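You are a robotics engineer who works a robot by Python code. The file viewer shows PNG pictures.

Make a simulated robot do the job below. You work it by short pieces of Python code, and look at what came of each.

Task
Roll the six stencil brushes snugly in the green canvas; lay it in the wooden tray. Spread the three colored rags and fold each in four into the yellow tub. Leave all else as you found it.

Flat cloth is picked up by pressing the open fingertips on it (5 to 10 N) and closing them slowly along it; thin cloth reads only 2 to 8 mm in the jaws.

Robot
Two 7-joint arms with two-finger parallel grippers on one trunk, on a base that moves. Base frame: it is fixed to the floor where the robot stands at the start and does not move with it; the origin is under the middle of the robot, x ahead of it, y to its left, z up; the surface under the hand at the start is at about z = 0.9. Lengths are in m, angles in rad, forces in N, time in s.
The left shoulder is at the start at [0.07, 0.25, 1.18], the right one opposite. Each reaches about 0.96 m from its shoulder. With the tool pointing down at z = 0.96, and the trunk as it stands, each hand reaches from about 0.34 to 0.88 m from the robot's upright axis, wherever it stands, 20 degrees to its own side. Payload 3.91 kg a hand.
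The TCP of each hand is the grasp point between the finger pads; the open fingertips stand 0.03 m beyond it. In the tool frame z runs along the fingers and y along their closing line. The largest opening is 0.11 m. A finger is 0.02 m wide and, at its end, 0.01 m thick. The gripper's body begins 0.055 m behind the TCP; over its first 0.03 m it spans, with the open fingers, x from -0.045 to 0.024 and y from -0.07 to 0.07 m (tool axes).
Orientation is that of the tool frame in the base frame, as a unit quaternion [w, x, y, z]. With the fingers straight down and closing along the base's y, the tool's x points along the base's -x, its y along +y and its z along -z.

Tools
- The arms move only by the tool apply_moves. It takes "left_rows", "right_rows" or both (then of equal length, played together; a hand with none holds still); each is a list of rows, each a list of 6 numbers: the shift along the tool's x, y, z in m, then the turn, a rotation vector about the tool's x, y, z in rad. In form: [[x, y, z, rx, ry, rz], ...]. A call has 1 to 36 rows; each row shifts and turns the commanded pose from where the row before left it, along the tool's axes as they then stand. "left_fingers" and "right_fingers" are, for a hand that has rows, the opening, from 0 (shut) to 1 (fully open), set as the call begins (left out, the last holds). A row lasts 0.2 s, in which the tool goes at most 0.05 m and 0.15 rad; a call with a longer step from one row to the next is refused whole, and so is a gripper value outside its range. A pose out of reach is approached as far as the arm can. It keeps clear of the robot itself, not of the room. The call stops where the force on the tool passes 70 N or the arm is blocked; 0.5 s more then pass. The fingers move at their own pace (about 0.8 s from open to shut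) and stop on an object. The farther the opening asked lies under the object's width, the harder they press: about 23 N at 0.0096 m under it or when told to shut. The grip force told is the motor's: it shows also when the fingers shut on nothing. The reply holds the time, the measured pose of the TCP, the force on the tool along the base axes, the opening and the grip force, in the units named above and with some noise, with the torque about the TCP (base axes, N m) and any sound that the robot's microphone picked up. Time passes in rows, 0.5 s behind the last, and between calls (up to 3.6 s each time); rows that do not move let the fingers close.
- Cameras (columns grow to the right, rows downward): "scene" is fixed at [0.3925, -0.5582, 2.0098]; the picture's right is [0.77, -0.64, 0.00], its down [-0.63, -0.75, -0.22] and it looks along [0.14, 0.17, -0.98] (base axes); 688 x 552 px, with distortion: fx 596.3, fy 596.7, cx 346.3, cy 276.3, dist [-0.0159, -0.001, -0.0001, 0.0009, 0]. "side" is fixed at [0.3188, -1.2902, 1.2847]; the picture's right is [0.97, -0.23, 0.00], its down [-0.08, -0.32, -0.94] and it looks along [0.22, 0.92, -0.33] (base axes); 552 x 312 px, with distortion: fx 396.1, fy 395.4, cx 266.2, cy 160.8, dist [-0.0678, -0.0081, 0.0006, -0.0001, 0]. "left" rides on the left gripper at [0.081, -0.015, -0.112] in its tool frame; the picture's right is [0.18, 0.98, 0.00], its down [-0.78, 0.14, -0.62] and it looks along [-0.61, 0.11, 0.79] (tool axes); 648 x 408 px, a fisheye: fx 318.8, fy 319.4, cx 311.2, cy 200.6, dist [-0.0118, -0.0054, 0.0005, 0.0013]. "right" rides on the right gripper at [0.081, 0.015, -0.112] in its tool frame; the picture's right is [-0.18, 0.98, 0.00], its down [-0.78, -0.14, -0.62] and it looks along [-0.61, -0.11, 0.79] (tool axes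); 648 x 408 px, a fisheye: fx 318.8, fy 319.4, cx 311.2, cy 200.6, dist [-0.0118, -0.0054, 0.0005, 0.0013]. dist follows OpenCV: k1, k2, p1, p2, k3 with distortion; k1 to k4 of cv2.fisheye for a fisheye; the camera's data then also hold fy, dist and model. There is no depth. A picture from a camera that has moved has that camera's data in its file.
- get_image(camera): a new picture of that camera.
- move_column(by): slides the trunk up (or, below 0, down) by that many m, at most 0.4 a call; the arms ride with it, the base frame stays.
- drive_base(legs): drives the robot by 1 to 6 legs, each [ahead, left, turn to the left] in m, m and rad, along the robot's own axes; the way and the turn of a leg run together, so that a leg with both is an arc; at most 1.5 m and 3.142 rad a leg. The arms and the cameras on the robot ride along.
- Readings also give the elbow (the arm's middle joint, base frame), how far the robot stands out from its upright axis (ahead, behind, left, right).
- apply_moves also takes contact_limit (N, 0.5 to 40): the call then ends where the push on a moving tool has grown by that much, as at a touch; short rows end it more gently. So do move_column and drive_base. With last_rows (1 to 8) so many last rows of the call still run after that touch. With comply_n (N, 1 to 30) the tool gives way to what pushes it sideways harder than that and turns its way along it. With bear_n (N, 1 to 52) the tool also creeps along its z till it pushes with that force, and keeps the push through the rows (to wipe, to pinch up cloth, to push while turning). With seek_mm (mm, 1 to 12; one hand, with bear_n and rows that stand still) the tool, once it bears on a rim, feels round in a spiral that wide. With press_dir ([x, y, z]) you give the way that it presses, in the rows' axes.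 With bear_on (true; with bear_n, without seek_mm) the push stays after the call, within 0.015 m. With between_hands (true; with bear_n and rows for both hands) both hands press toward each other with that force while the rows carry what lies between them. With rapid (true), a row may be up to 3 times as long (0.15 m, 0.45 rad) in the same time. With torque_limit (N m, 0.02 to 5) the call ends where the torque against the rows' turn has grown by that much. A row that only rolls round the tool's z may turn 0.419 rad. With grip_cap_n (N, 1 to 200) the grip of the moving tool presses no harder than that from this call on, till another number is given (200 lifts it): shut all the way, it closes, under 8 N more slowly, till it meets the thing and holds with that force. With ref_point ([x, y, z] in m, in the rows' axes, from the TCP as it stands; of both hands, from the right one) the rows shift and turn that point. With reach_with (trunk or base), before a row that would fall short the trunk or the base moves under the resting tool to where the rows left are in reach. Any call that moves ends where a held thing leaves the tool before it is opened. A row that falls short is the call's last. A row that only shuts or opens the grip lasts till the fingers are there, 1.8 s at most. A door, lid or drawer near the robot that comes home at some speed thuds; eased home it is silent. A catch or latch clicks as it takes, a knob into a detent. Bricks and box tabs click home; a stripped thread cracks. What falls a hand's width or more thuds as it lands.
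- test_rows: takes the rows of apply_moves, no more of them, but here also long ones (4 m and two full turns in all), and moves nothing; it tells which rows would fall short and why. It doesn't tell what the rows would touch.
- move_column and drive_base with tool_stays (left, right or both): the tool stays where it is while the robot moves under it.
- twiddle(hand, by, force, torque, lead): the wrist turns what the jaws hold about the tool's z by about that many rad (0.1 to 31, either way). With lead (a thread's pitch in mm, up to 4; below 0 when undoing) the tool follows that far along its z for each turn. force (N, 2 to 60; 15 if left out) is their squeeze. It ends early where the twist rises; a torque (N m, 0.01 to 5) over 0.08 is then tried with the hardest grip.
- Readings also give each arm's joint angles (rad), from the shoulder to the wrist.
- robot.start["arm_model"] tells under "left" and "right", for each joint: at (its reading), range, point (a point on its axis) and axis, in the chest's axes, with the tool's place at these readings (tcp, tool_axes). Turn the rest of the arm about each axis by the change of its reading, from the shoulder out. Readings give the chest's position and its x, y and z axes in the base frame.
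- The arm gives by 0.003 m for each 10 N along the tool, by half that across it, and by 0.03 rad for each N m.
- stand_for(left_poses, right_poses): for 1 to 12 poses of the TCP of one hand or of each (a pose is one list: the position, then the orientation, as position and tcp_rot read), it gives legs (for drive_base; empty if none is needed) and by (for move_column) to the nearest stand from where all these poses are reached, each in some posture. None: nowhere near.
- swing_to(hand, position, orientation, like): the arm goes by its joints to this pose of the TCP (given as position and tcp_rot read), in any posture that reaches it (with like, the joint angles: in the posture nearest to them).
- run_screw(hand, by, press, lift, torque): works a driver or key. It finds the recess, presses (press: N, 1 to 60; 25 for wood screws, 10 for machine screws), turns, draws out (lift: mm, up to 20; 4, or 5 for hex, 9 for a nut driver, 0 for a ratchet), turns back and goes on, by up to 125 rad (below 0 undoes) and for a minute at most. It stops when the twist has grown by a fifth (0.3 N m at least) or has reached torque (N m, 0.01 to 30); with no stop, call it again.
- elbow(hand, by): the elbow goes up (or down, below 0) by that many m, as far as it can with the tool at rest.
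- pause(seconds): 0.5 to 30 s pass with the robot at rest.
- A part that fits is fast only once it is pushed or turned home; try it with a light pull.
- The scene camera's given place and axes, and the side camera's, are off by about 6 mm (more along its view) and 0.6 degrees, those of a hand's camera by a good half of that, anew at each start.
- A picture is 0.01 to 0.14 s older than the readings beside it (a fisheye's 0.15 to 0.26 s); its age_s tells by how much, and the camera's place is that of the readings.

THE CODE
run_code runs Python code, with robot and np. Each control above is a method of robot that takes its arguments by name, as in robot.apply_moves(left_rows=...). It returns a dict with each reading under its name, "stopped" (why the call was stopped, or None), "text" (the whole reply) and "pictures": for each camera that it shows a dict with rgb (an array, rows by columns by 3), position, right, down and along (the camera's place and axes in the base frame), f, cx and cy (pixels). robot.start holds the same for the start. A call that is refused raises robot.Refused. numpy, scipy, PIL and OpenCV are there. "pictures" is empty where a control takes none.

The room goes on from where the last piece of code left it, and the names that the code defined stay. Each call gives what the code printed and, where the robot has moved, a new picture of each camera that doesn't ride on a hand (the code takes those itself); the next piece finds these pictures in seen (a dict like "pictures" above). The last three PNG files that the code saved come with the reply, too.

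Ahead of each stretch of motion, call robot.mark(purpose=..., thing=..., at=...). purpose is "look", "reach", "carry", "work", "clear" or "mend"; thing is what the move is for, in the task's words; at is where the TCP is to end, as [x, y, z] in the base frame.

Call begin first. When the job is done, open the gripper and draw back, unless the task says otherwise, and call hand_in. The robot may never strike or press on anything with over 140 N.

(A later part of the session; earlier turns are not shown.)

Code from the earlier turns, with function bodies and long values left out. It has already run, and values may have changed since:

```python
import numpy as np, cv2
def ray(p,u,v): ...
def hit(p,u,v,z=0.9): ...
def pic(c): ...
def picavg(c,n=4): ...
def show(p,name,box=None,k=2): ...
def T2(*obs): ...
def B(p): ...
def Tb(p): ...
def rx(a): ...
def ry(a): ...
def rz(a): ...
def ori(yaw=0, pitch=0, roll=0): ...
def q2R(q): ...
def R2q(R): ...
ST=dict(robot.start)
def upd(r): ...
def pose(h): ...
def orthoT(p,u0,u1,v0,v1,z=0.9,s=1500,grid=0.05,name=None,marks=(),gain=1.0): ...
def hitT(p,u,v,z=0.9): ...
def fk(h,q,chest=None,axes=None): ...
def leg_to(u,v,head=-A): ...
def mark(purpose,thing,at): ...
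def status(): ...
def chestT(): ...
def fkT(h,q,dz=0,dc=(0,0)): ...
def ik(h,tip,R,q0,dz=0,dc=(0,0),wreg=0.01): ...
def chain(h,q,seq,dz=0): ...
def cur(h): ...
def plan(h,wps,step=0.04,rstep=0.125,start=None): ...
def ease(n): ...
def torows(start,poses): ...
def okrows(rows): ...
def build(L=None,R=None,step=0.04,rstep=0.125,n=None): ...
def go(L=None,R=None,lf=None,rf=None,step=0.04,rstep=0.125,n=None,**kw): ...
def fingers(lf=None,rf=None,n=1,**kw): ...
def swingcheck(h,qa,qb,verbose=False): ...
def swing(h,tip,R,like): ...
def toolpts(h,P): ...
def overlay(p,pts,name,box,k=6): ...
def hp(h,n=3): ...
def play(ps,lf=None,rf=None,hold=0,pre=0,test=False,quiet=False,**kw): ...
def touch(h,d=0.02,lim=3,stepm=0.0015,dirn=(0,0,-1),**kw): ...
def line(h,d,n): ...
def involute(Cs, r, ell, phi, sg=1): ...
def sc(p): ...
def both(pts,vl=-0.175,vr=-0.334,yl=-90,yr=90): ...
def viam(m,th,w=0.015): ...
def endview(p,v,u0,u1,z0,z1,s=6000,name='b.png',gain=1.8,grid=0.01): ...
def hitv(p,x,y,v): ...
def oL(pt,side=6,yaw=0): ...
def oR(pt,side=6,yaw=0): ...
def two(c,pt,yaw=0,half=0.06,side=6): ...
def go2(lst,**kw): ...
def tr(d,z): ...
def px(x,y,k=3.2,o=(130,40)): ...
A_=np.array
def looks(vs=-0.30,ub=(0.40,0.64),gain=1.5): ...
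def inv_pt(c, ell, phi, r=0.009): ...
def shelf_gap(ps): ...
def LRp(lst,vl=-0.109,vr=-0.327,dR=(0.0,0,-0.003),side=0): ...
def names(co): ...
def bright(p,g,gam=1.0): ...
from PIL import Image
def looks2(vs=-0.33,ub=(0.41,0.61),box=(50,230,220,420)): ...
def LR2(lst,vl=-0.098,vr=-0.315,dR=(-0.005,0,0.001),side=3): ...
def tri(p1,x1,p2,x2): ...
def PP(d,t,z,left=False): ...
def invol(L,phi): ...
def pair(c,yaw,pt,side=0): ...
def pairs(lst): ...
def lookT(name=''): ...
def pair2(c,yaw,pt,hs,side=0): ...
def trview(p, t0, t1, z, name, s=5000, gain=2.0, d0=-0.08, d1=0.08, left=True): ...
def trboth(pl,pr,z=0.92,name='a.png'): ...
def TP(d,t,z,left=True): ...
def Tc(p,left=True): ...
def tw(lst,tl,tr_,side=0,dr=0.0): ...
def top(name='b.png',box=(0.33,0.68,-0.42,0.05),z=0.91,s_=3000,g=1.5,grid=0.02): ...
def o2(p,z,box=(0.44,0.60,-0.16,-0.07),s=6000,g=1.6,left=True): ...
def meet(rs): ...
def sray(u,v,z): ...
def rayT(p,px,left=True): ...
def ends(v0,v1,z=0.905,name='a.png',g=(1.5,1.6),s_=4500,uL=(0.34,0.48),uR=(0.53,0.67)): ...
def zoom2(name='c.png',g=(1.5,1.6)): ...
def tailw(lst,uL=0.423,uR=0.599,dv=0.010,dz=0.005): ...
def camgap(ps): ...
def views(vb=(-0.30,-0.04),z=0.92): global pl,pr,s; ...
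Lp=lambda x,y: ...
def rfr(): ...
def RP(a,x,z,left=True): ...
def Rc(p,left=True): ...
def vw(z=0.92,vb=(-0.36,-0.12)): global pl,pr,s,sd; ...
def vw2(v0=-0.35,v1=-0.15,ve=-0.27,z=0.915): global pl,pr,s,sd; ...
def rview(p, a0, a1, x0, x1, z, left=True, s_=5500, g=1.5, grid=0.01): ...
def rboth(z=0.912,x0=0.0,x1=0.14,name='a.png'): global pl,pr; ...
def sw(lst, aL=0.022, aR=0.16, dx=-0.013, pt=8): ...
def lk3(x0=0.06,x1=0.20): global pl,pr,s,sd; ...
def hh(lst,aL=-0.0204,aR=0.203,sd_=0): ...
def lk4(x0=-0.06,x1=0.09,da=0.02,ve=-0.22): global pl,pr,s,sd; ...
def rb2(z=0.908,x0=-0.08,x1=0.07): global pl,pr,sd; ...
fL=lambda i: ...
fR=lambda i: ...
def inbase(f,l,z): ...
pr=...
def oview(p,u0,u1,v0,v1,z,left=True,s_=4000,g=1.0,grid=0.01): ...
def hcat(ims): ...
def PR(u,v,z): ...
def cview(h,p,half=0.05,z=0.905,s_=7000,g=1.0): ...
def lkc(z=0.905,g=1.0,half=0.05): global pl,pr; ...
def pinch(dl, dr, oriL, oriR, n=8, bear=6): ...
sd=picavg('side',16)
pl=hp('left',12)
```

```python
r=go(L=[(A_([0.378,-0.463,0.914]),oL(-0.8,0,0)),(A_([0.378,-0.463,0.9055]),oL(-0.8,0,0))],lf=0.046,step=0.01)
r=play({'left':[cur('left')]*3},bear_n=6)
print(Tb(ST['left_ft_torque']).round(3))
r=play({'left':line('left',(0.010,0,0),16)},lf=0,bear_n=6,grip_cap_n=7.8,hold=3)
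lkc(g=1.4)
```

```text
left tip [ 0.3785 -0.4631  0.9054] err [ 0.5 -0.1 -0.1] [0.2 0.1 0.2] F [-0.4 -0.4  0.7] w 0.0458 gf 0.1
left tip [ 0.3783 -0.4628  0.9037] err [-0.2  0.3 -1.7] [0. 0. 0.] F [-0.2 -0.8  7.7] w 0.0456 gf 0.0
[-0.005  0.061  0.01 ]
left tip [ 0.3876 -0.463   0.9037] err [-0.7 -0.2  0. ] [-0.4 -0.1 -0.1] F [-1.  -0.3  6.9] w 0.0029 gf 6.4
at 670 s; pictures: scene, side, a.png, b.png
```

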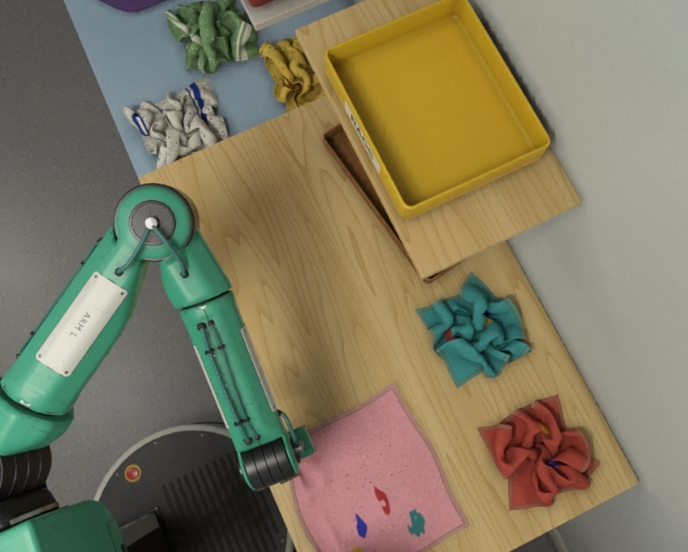

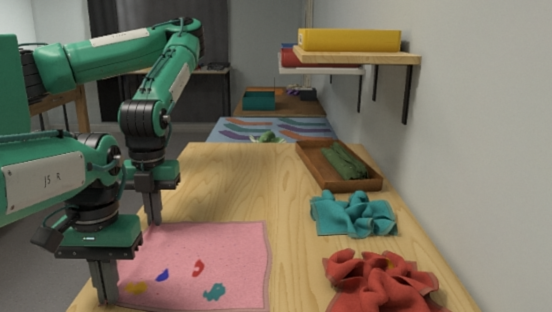

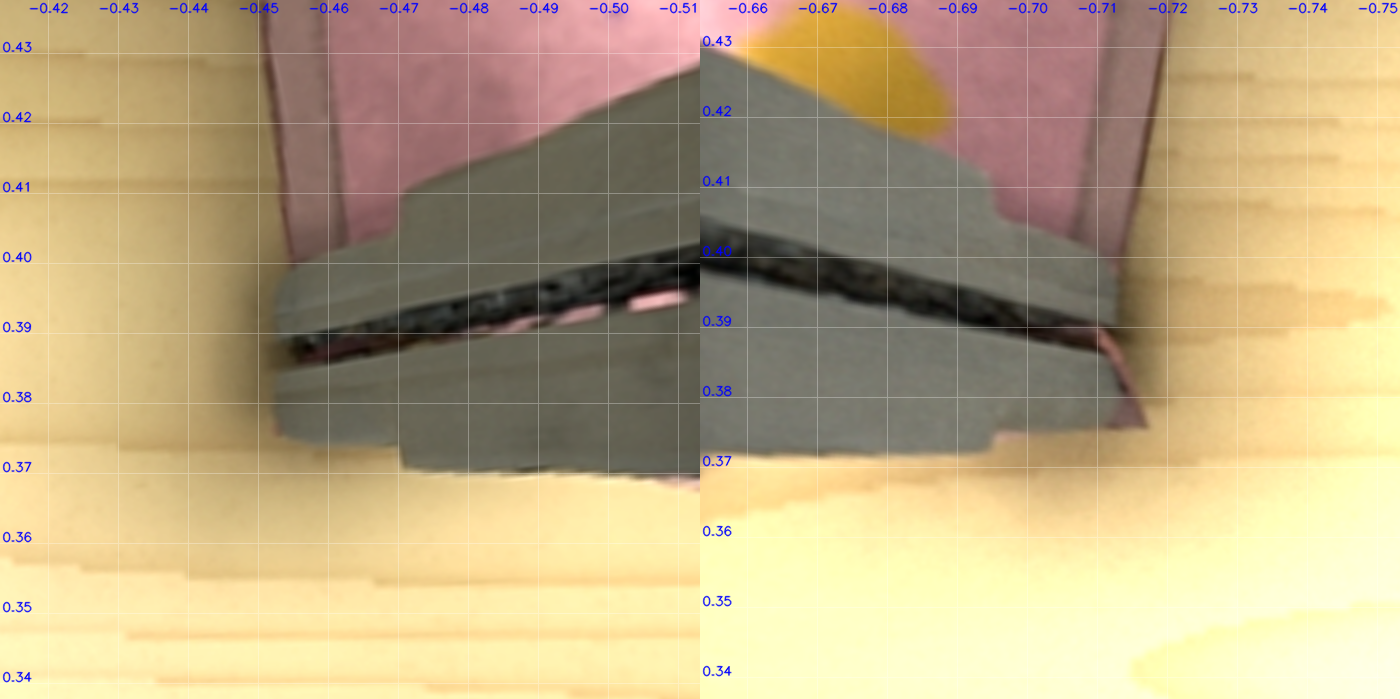

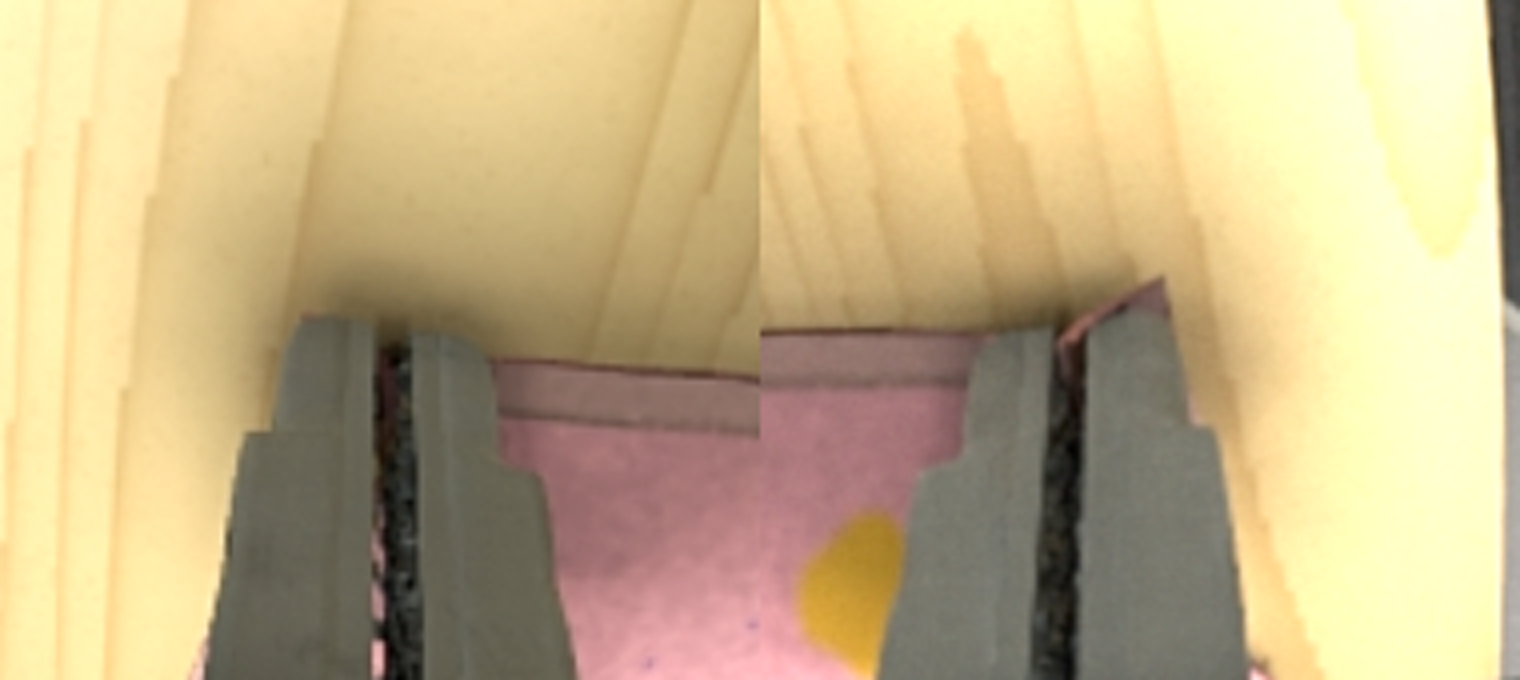

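```python
def cmask(im,kind):
    f=im.astype(float); R_,G_,B_=f[...,0],f[...,1],f[...,2]
    if kind=='pink': return (B_>0.97*G_)&(R_>1.12*G_)
    if kind=='teal': return (B_>1.25*R_)&(B_>0.88*G_)
    if kind=='red': return (R_>1.6*G_)
s=top('c.png',(0.33,0.68,-0.76,-0.40),0.904,2600,1.1)
```

```text
at 670 s; pictures: c.png
```

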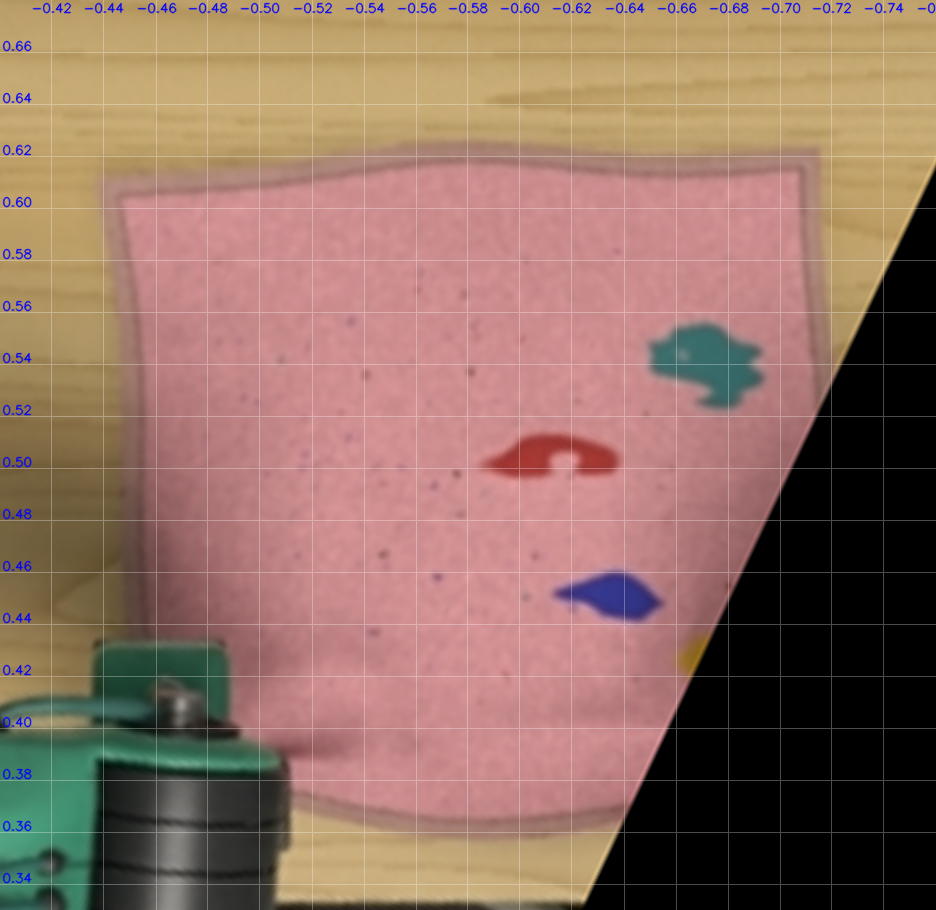

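```python
def elb(h,seq):
    q=np.array(ST[h+'_joint angles'])
    for p,R in seq:
        q,e,er=ik(h,np.array(p),R,q); J=fkT(h,q)[2]
        print(h,q.round(2),round(e,3),'elb',J[3].round(2),'wr',J[5].round(2),'dcam',np.linalg.norm(J[3]-A_([0.63,-1.17,1.28])).round(2))
Lw=[(A_([0.400,-0.460,0.925]),oL(0,0,0)),(A_([0.432,-0.453,0.957]),oL(8,0,0)),(A_([0.472,-0.449,0.972]),oL(18,0,0)),(A_([0.510,-0.447,0.960]),oL(27,0,0)),(A_([0.538,-0.447,0.936]),oL(33,0,0)),(A_([0.552,-0.447,0.918]),oL(35,0,0))]
Rw=[(PR(0.400,-0.703,0.926),oR(0,0,0)),(PR(0.436,-0.704,0.961),oR(8,0,0)),(PR(0.481,-0.704,0.978),oR(18,0,0)),(PR(0.525,-0.704,0.965),oR(27,0,0)),(PR(0.556,-0.704,0.938),oR(33,0,0)),(PR(0.572,-0.704,0.918),oR(35,0,0))]
elb('right',Rw[::2]+Rw[-1:]); elb('left',Lw[-1:])
r=go(L=Lw,R=Rw,step=0.022,rstep=0.1,test=True)
```

```text
right [ 1.68  0.74 -1.81  2.24  1.53 -1.39 -0.08] 0.0 elb [ 0.35 -1.06  1.21] wr [ 0.4  -0.7   1.14] dcam 0.31
right [ 1.67  0.63 -1.69  1.79  1.92 -1.63 -0.44] 0.0 elb [ 0.37 -1.03  1.21] wr [ 0.55 -0.7   1.18] dcam 0.3
right [ 1.55  0.44 -1.7   1.28  2.02 -1.82 -0.71] 0.0 elb [ 0.41 -0.96  1.17] wr [ 0.67 -0.7   1.12] dcam 0.32
right [ 1.52  0.39 -1.72  1.16  2.02 -1.84 -0.78] 0.0 elb [ 0.42 -0.94  1.16] wr [ 0.7 -0.7  1.1] dcam 0.33
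left [ 1.55  0.37 -1.77  1.23  2.09 -1.78 -0.7 ] 0.0 elb [ 0.43 -0.18  1.17] wr [ 0.68 -0.45  1.1 ] dcam 1.01
every row is in reach
at 670 s; pictures: scene, side
```

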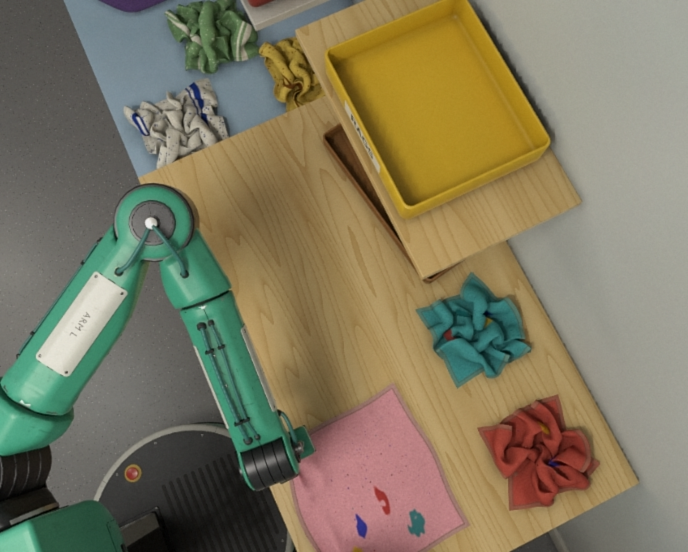

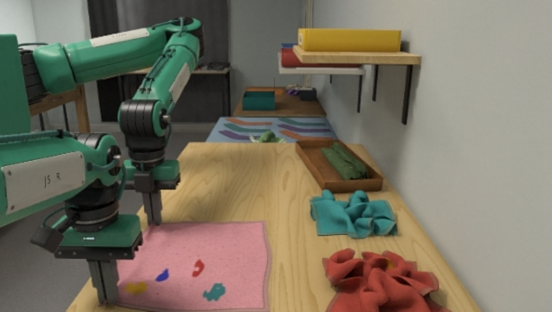

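```python
mark('work','pink rag: first fold',Lw[-1][0])
r=go(L=Lw,R=Rw,lf=0,rf=0,step=0.022,rstep=0.1,grip_cap_n=15,pre=1)
def lkr(box=(0.42,0.68,-0.76,-0.40),g=1.0,z=0.906):
    global pl,pr,s,sd
    pl=hp('left',5);pr=hp('right',5)
    Image.fromarray(cv2.resize(np.hstack([bright(pl,g,0.9)['rgb'][20:260,160:480],bright(pr,g,0.9)['rgb'][20:260,160:480]]),None,fx=2.4,fy=2.4,interpolation=cv2.INTER_CUBIC)).save('a.png')
    s=top('b.png',box,z,3000,1.1)
    sd=picavg('side',8); show(bright(sd,1.2,0.9),'c.png',(100,170,330,312),5.5)
lkr()
```

```text
left tip [ 0.5523 -0.4492  0.9172] err [ 0.3 -2.2 -0.8] [-0.2  0.1  0.2] F [ 0.2 -5.9  0.4] w 0.0026 gf 13.3
right tip [ 0.5685 -0.7027  0.9134] err [-0.5  1.3 -1.6] [0.5 0.2 0. ] F [-0.2  6.4  1.2] w 0.0026 gf 13.3
at 673 s; pictures: scene, side, a.png, b.png, c.png
```

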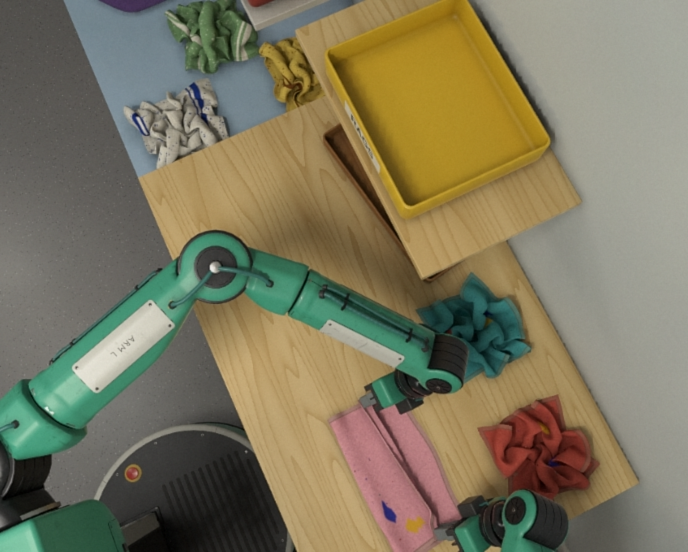

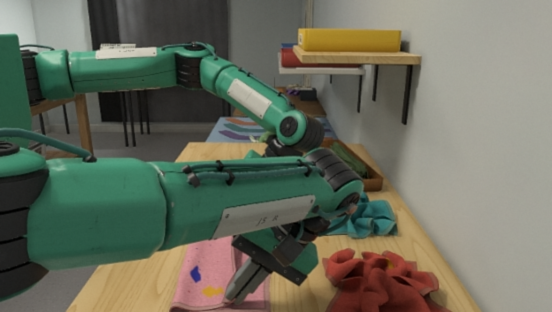

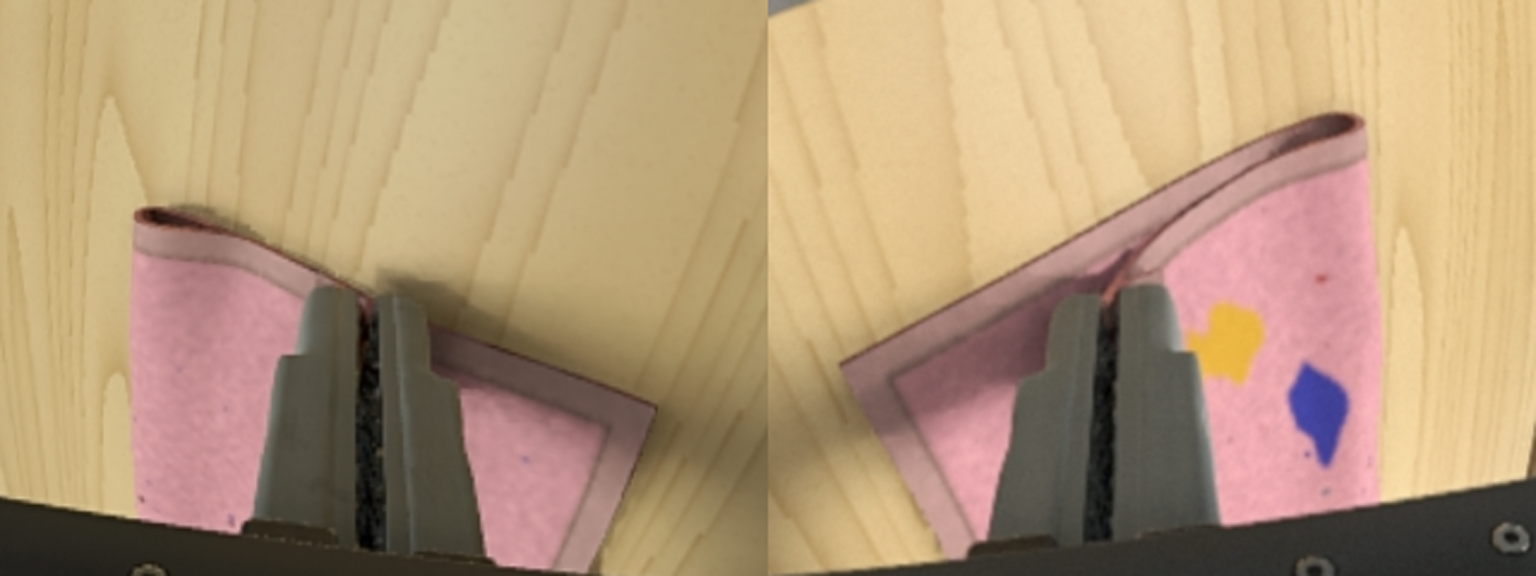

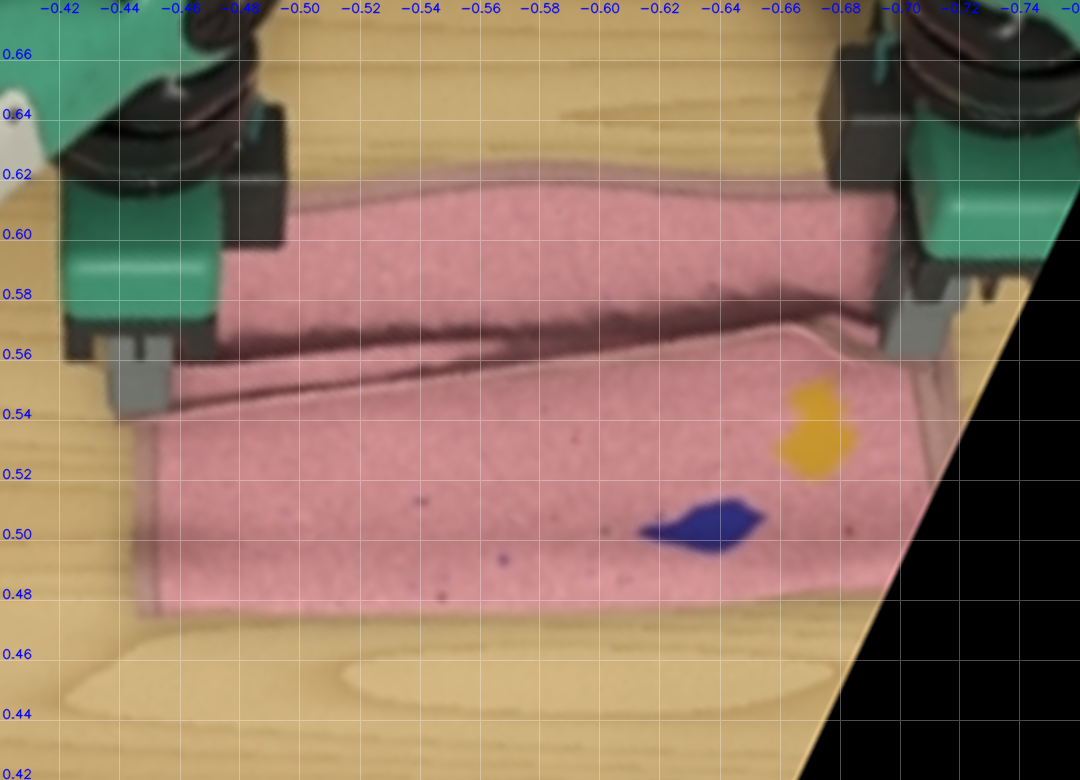

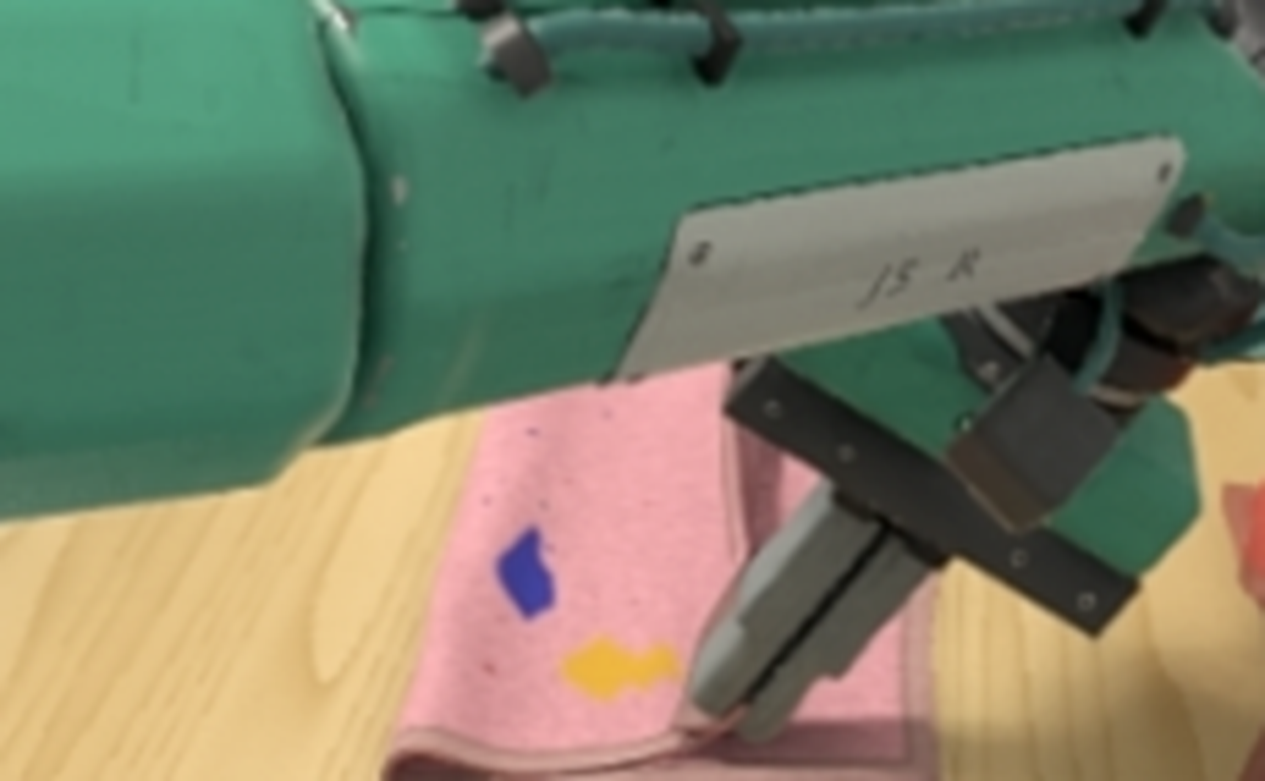

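```python
r=go(L=[(A_([0.553,-0.452,0.921]),oL(35,0,0))],R=[(PR(0.573,-0.700,0.921),oR(35,0,0))],n=1)
mark('clear','pink rag: let the folded edge go',A_([0.60,-0.452,0.96]))
r=fingers(0.024,0.024,n=1)
r=go(L=[(A_([0.575,-0.452,0.927]),oL(28,0,0)),(A_([0.600,-0.452,0.938]),oL(18,0,0)),(A_([0.605,-0.455,0.975]),oL(5,0,0))],R=[(PR(0.595,-0.700,0.927),oR(28,0,0)),(PR(0.617,-0.700,0.938),oR(18,0,0)),(PR(0.620,-0.700,0.975),oR(5,0,0))],step=0.018,rstep=0.1)
lkr()
```

```text
left tip [ 0.5537 -0.451   0.9193] err [ 0.7  1.  -1.7] [-0.1  0.  -0.3] F [ 0.1 -2.9  0.4] w 0.0026 gf 13.7
right tip [ 0.5711 -0.7019  0.9175] err [ 1.1 -1.9 -0.5] [-0.2 -0.  -0.1] F [-0.1  3.9  1.5] w 0.0026 gf 13.0
left tip [ 0.5531 -0.4496  0.9195] err [-0.6  1.4  0.1] [ 0.5 -0.2 -0. ] F [-0.1 -0.7  0.3] w 0.0237 gf 0.0
right tip [ 0.5709 -0.7024  0.9177] err [-0.1 -0.5  0.2] [-0.1 -0.4 -0. ] F [0.  1.5 1.2] w 0.0237 gf 0.1
left tip [ 0.6057 -0.455   0.9752] err [ 0.7 -0.   0.2] [-0.1 -0.  -0.1] F [-0.1 -0.2  0.4] w 0.0237 gf 0.1
right tip [ 0.6168 -0.7003  0.9715] err [-0.2 -0.3 -0.5] [-0.1  0.3  0. ] F [0.  0.7 1.4] w 0.0237 gf 0.1
at 675 s; pictures: scene, side, a.png, b.png, c.png
```

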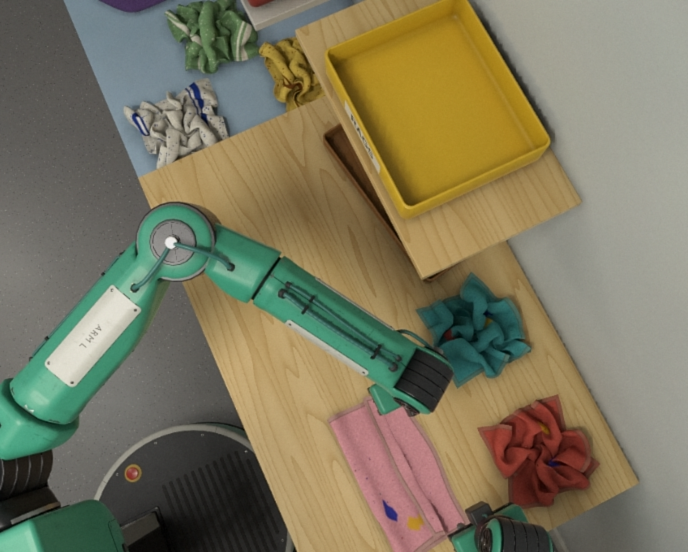

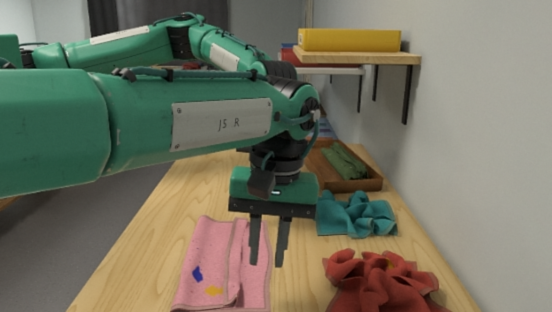

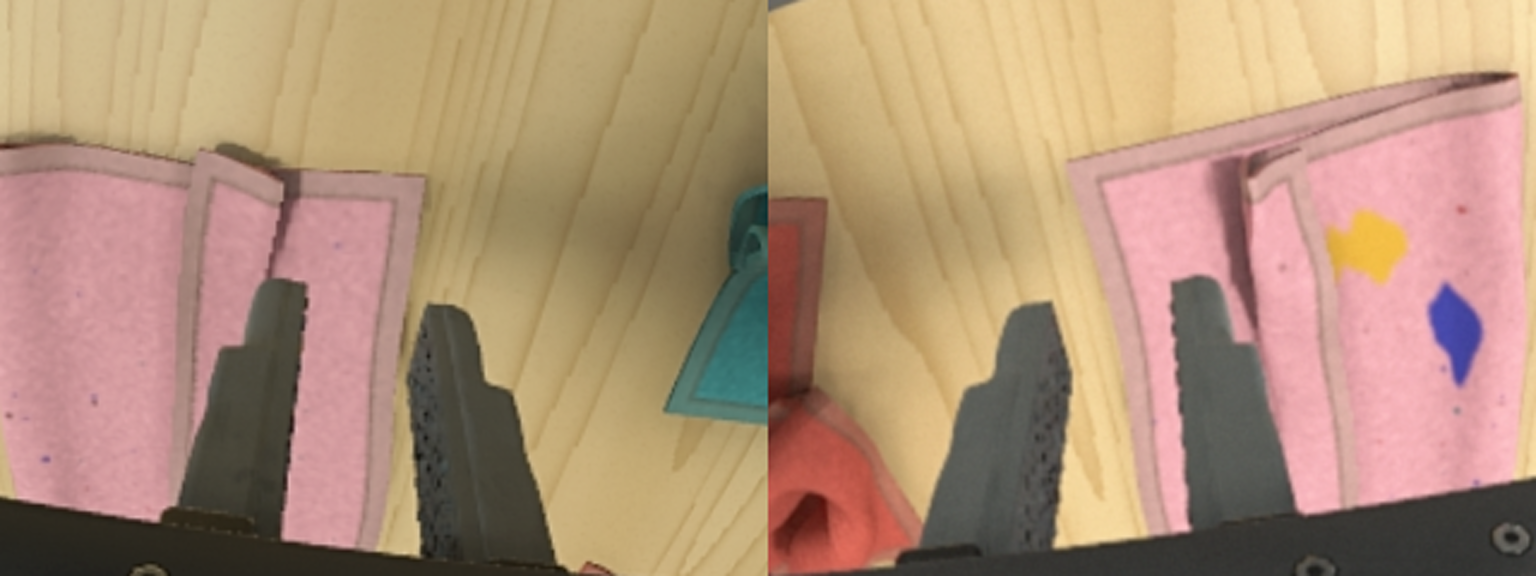

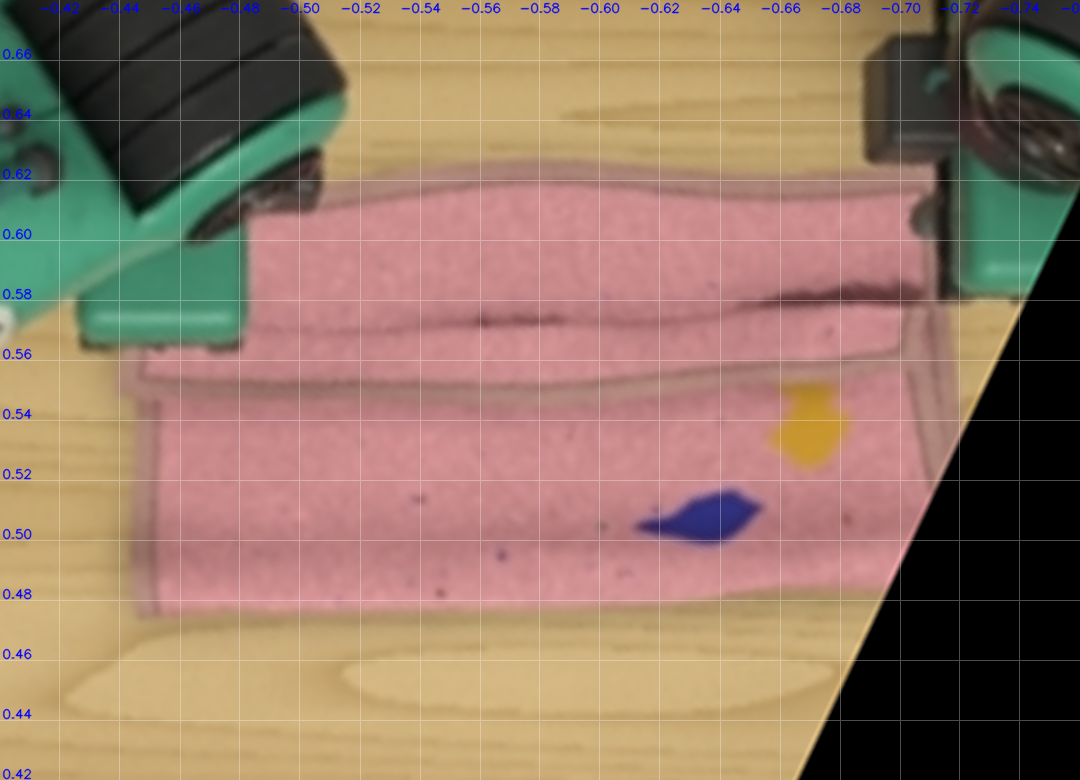

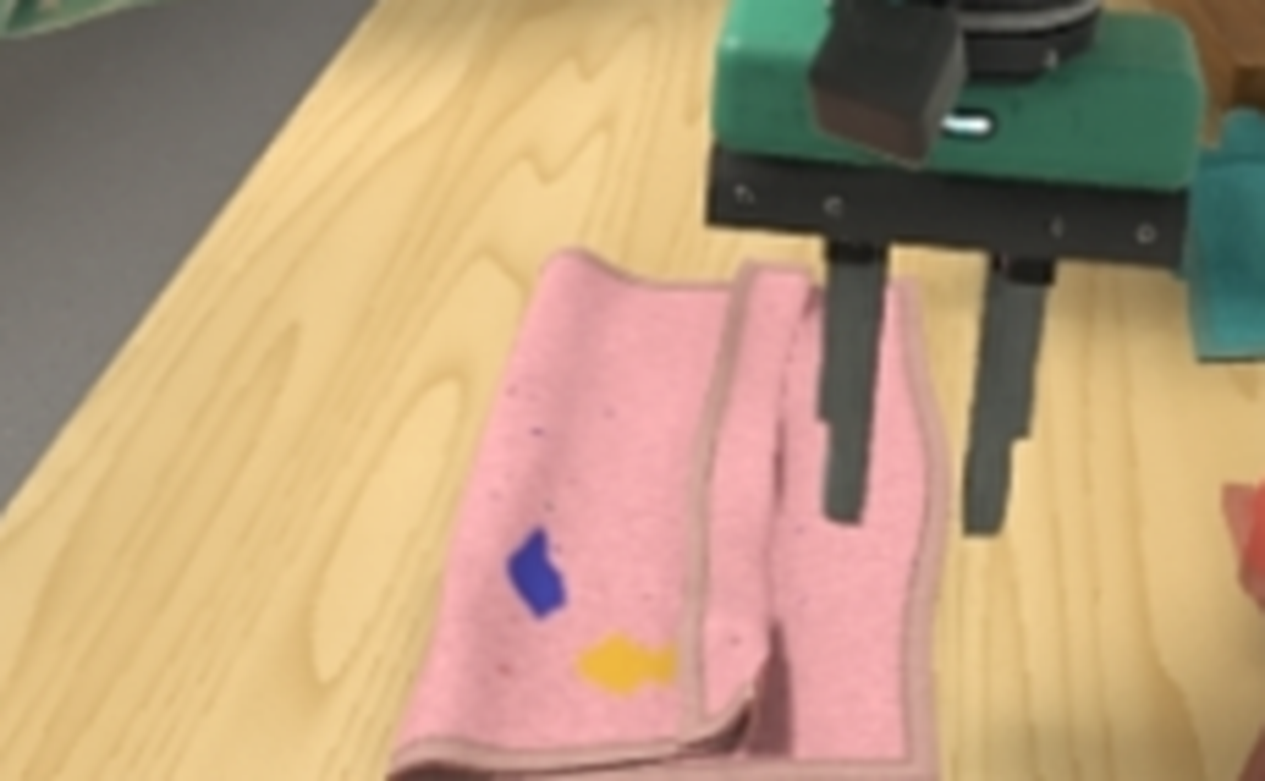

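```python
def sw2(lst,vL=-0.478,vR=-0.678,du=0.007,pt=-8,w=0.05):
    return dict(L=[(A_([u+w/2,vL,z]),oL(pt,0,0)) for u,z in lst],R=[(PR(u+du+w/2,vR,z),oR(pt,0,0)) for u,z in lst])
mark('mend','pink rag: stroke the hem open',A_([0.63,-0.478,0.912]))
r=go(**sw2([(0.540,0.950),(0.530,0.925),(0.533,0.9112)]),lf=0.05,rf=0.05,step=0.025)
r=go(**sw2([(0.549,0.9112),(0.563,0.916)]),step=0.006)
lkr()
```

```text
left tip [ 0.5571 -0.4782  0.911 ] err [-0.9 -0.2 -0.2] [-0.2  0.5 -0. ] F [-0.5 -0.2  0.5] w 0.0496 gf 0.0
right tip [ 0.5614 -0.6777  0.9079] err [-0.6  0.3 -0.3] [-0.  -0.1 -0.2] F [0.1 0.2 0.7] w 0.0496 gf 0.0
left tip [ 0.5879 -0.4781  0.9165] err [-0.1 -0.1  0.5] [ 0.1 -0.1  0. ] F [-0.6 -0.1  0.6] w 0.0496 gf 0.0
right tip [ 0.5922 -0.678   0.9125] err [ 0.2  0.  -0.5] [0.2 0.  0.3] F [0.1 0.3 0.9] w 0.0496 gf 0.0
at 679 s; pictures: scene, side, a.png, b.png, c.png
```

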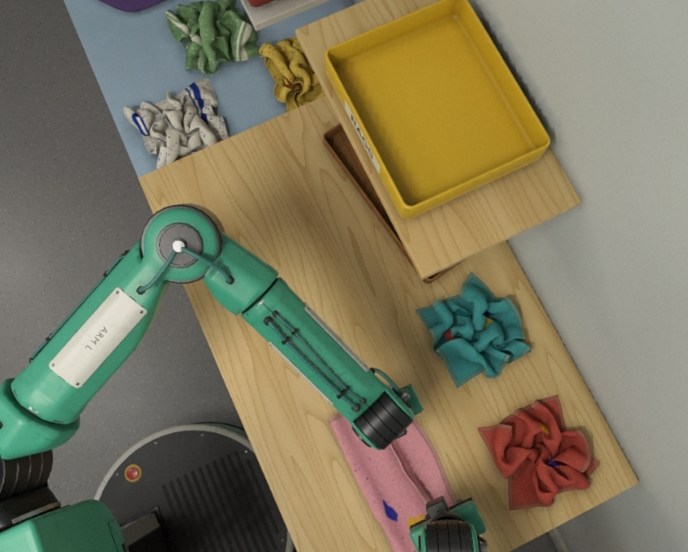

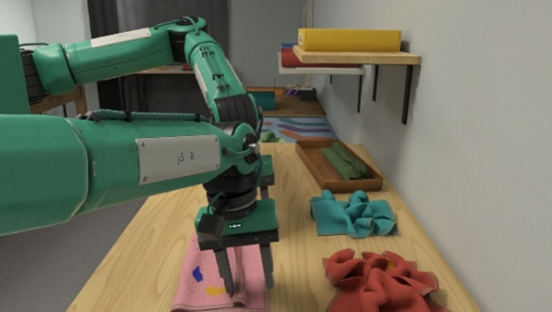

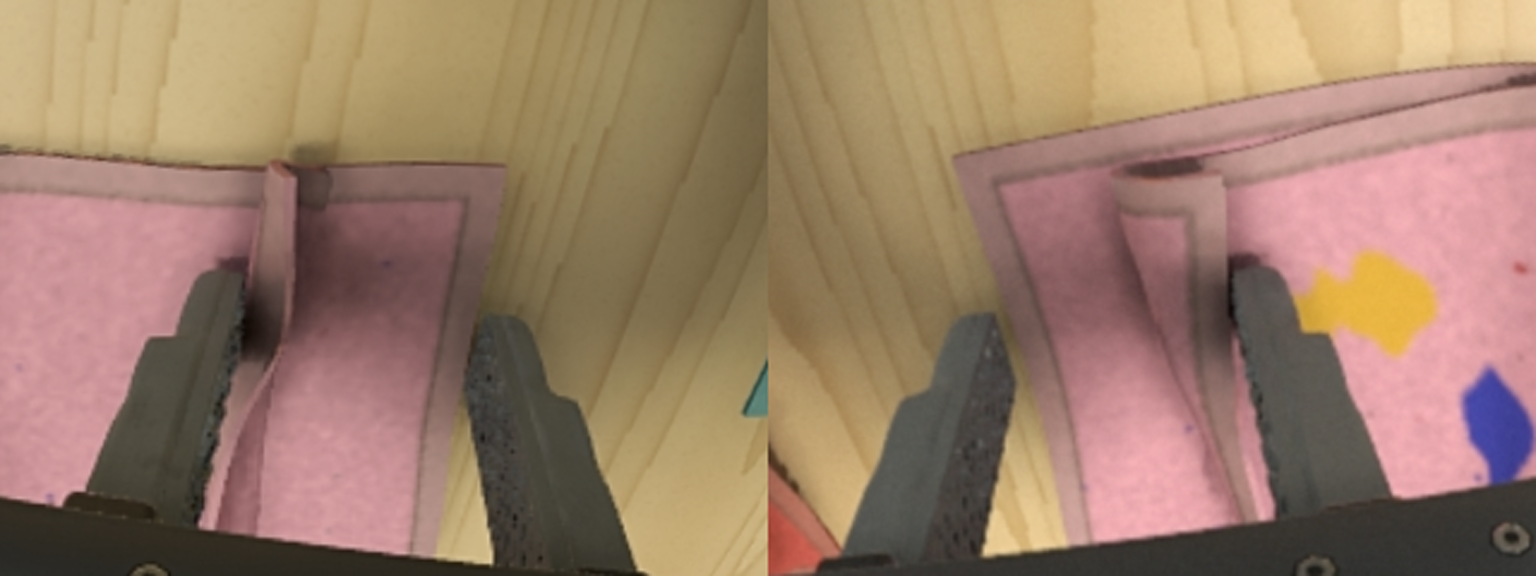

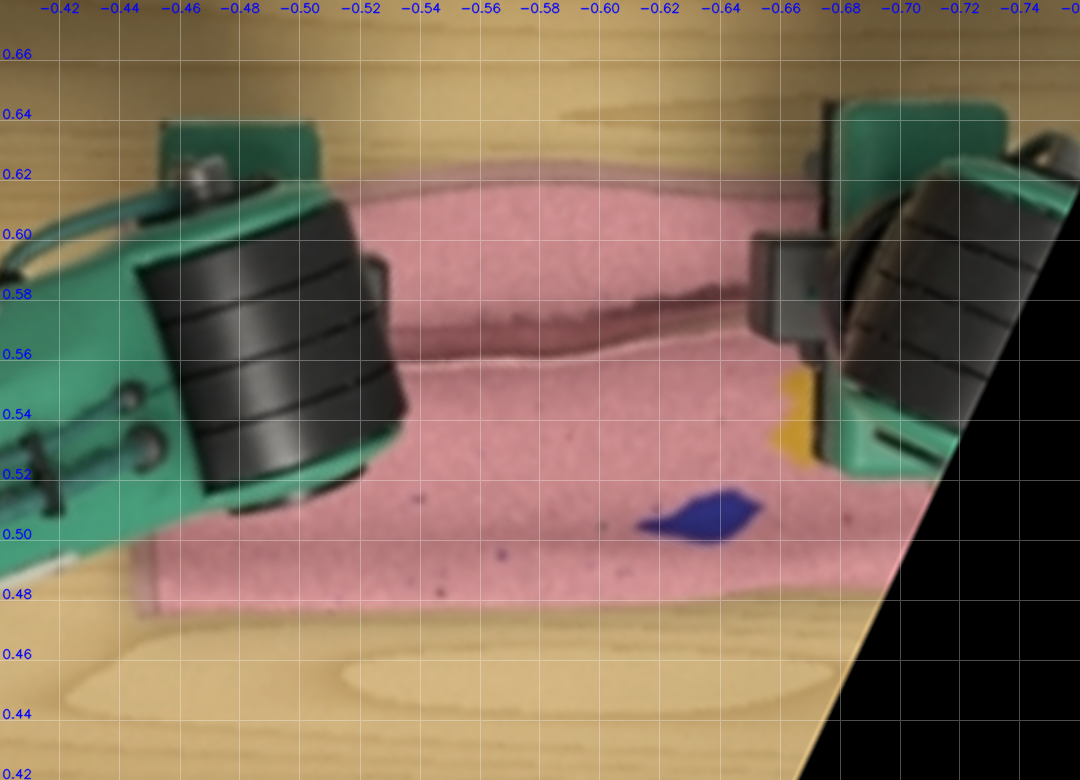

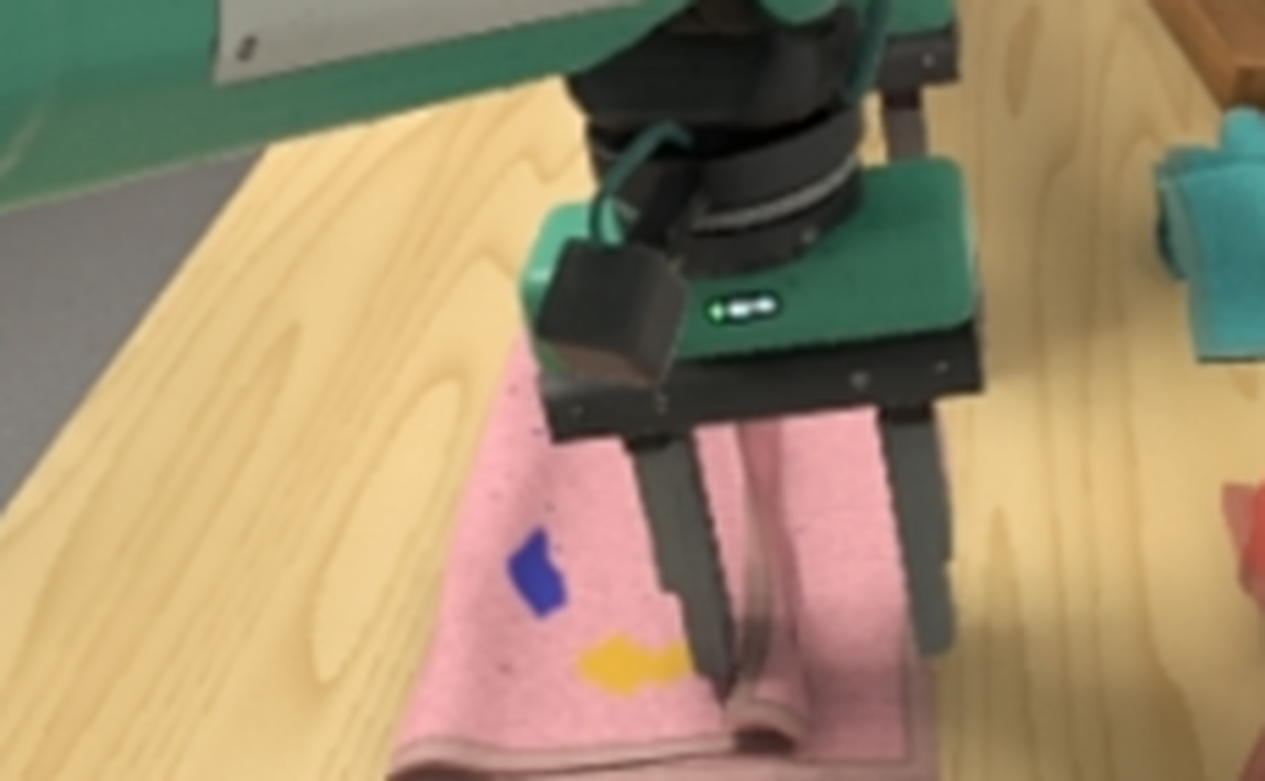

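```python
Lw=[(A_([0.582+0.025,-0.474,0.917]),oL(-8,0,0)),(A_([0.598+0.025,-0.468,0.9125]),oL(-8,0,0))]
Rw=[(PR(0.590+0.025,-0.685,0.917),oR(-8,0,0)),(PR(0.608+0.025,-0.693,0.9125),oR(-8,0,0))]
r=go(L=Lw,R=Rw,step=0.007)
r=go(L=[(A_([0.628,-0.468,0.925]),oL(-8,0,0)),(A_([0.625,-0.468,0.95]),oL(-6,0,0))],R=[(PR(0.638,-0.693,0.925),oR(-8,0,0)),(PR(0.635,-0.693,0.95),oR(-6,0,0))],step=0.02)
lkr()
```

```text
left tip [ 0.6232 -0.4679  0.9126] err [0.2 0.1 0.1] [ 0.1 -0.1  0. ] F [-0.3 -0.2  0.6] w 0.0496 gf 0.1
right tip [ 0.6306 -0.6926  0.9109] err [0.6 0.4 1.4] [ 0.1 -0.  -0.2] F [-0.3  0.5  1.1] w 0.0496 gf 0.0
left tip [ 0.6247 -0.4681  0.9503] err [-0.3 -0.1  0.3] [-0.4 -0.3  0.1] F [-0.5 -0.1  0.5] w 0.0496 gf 0.0
right tip [ 0.632  -0.693   0.9469] err [ 0.   0.  -0.1] [-0.2  0.   0.3] F [0.4 0.3 0.6] w 0.0496 gf 0.1
at 682 s; pictures: scene, side, a.png, b.png, c.png
```

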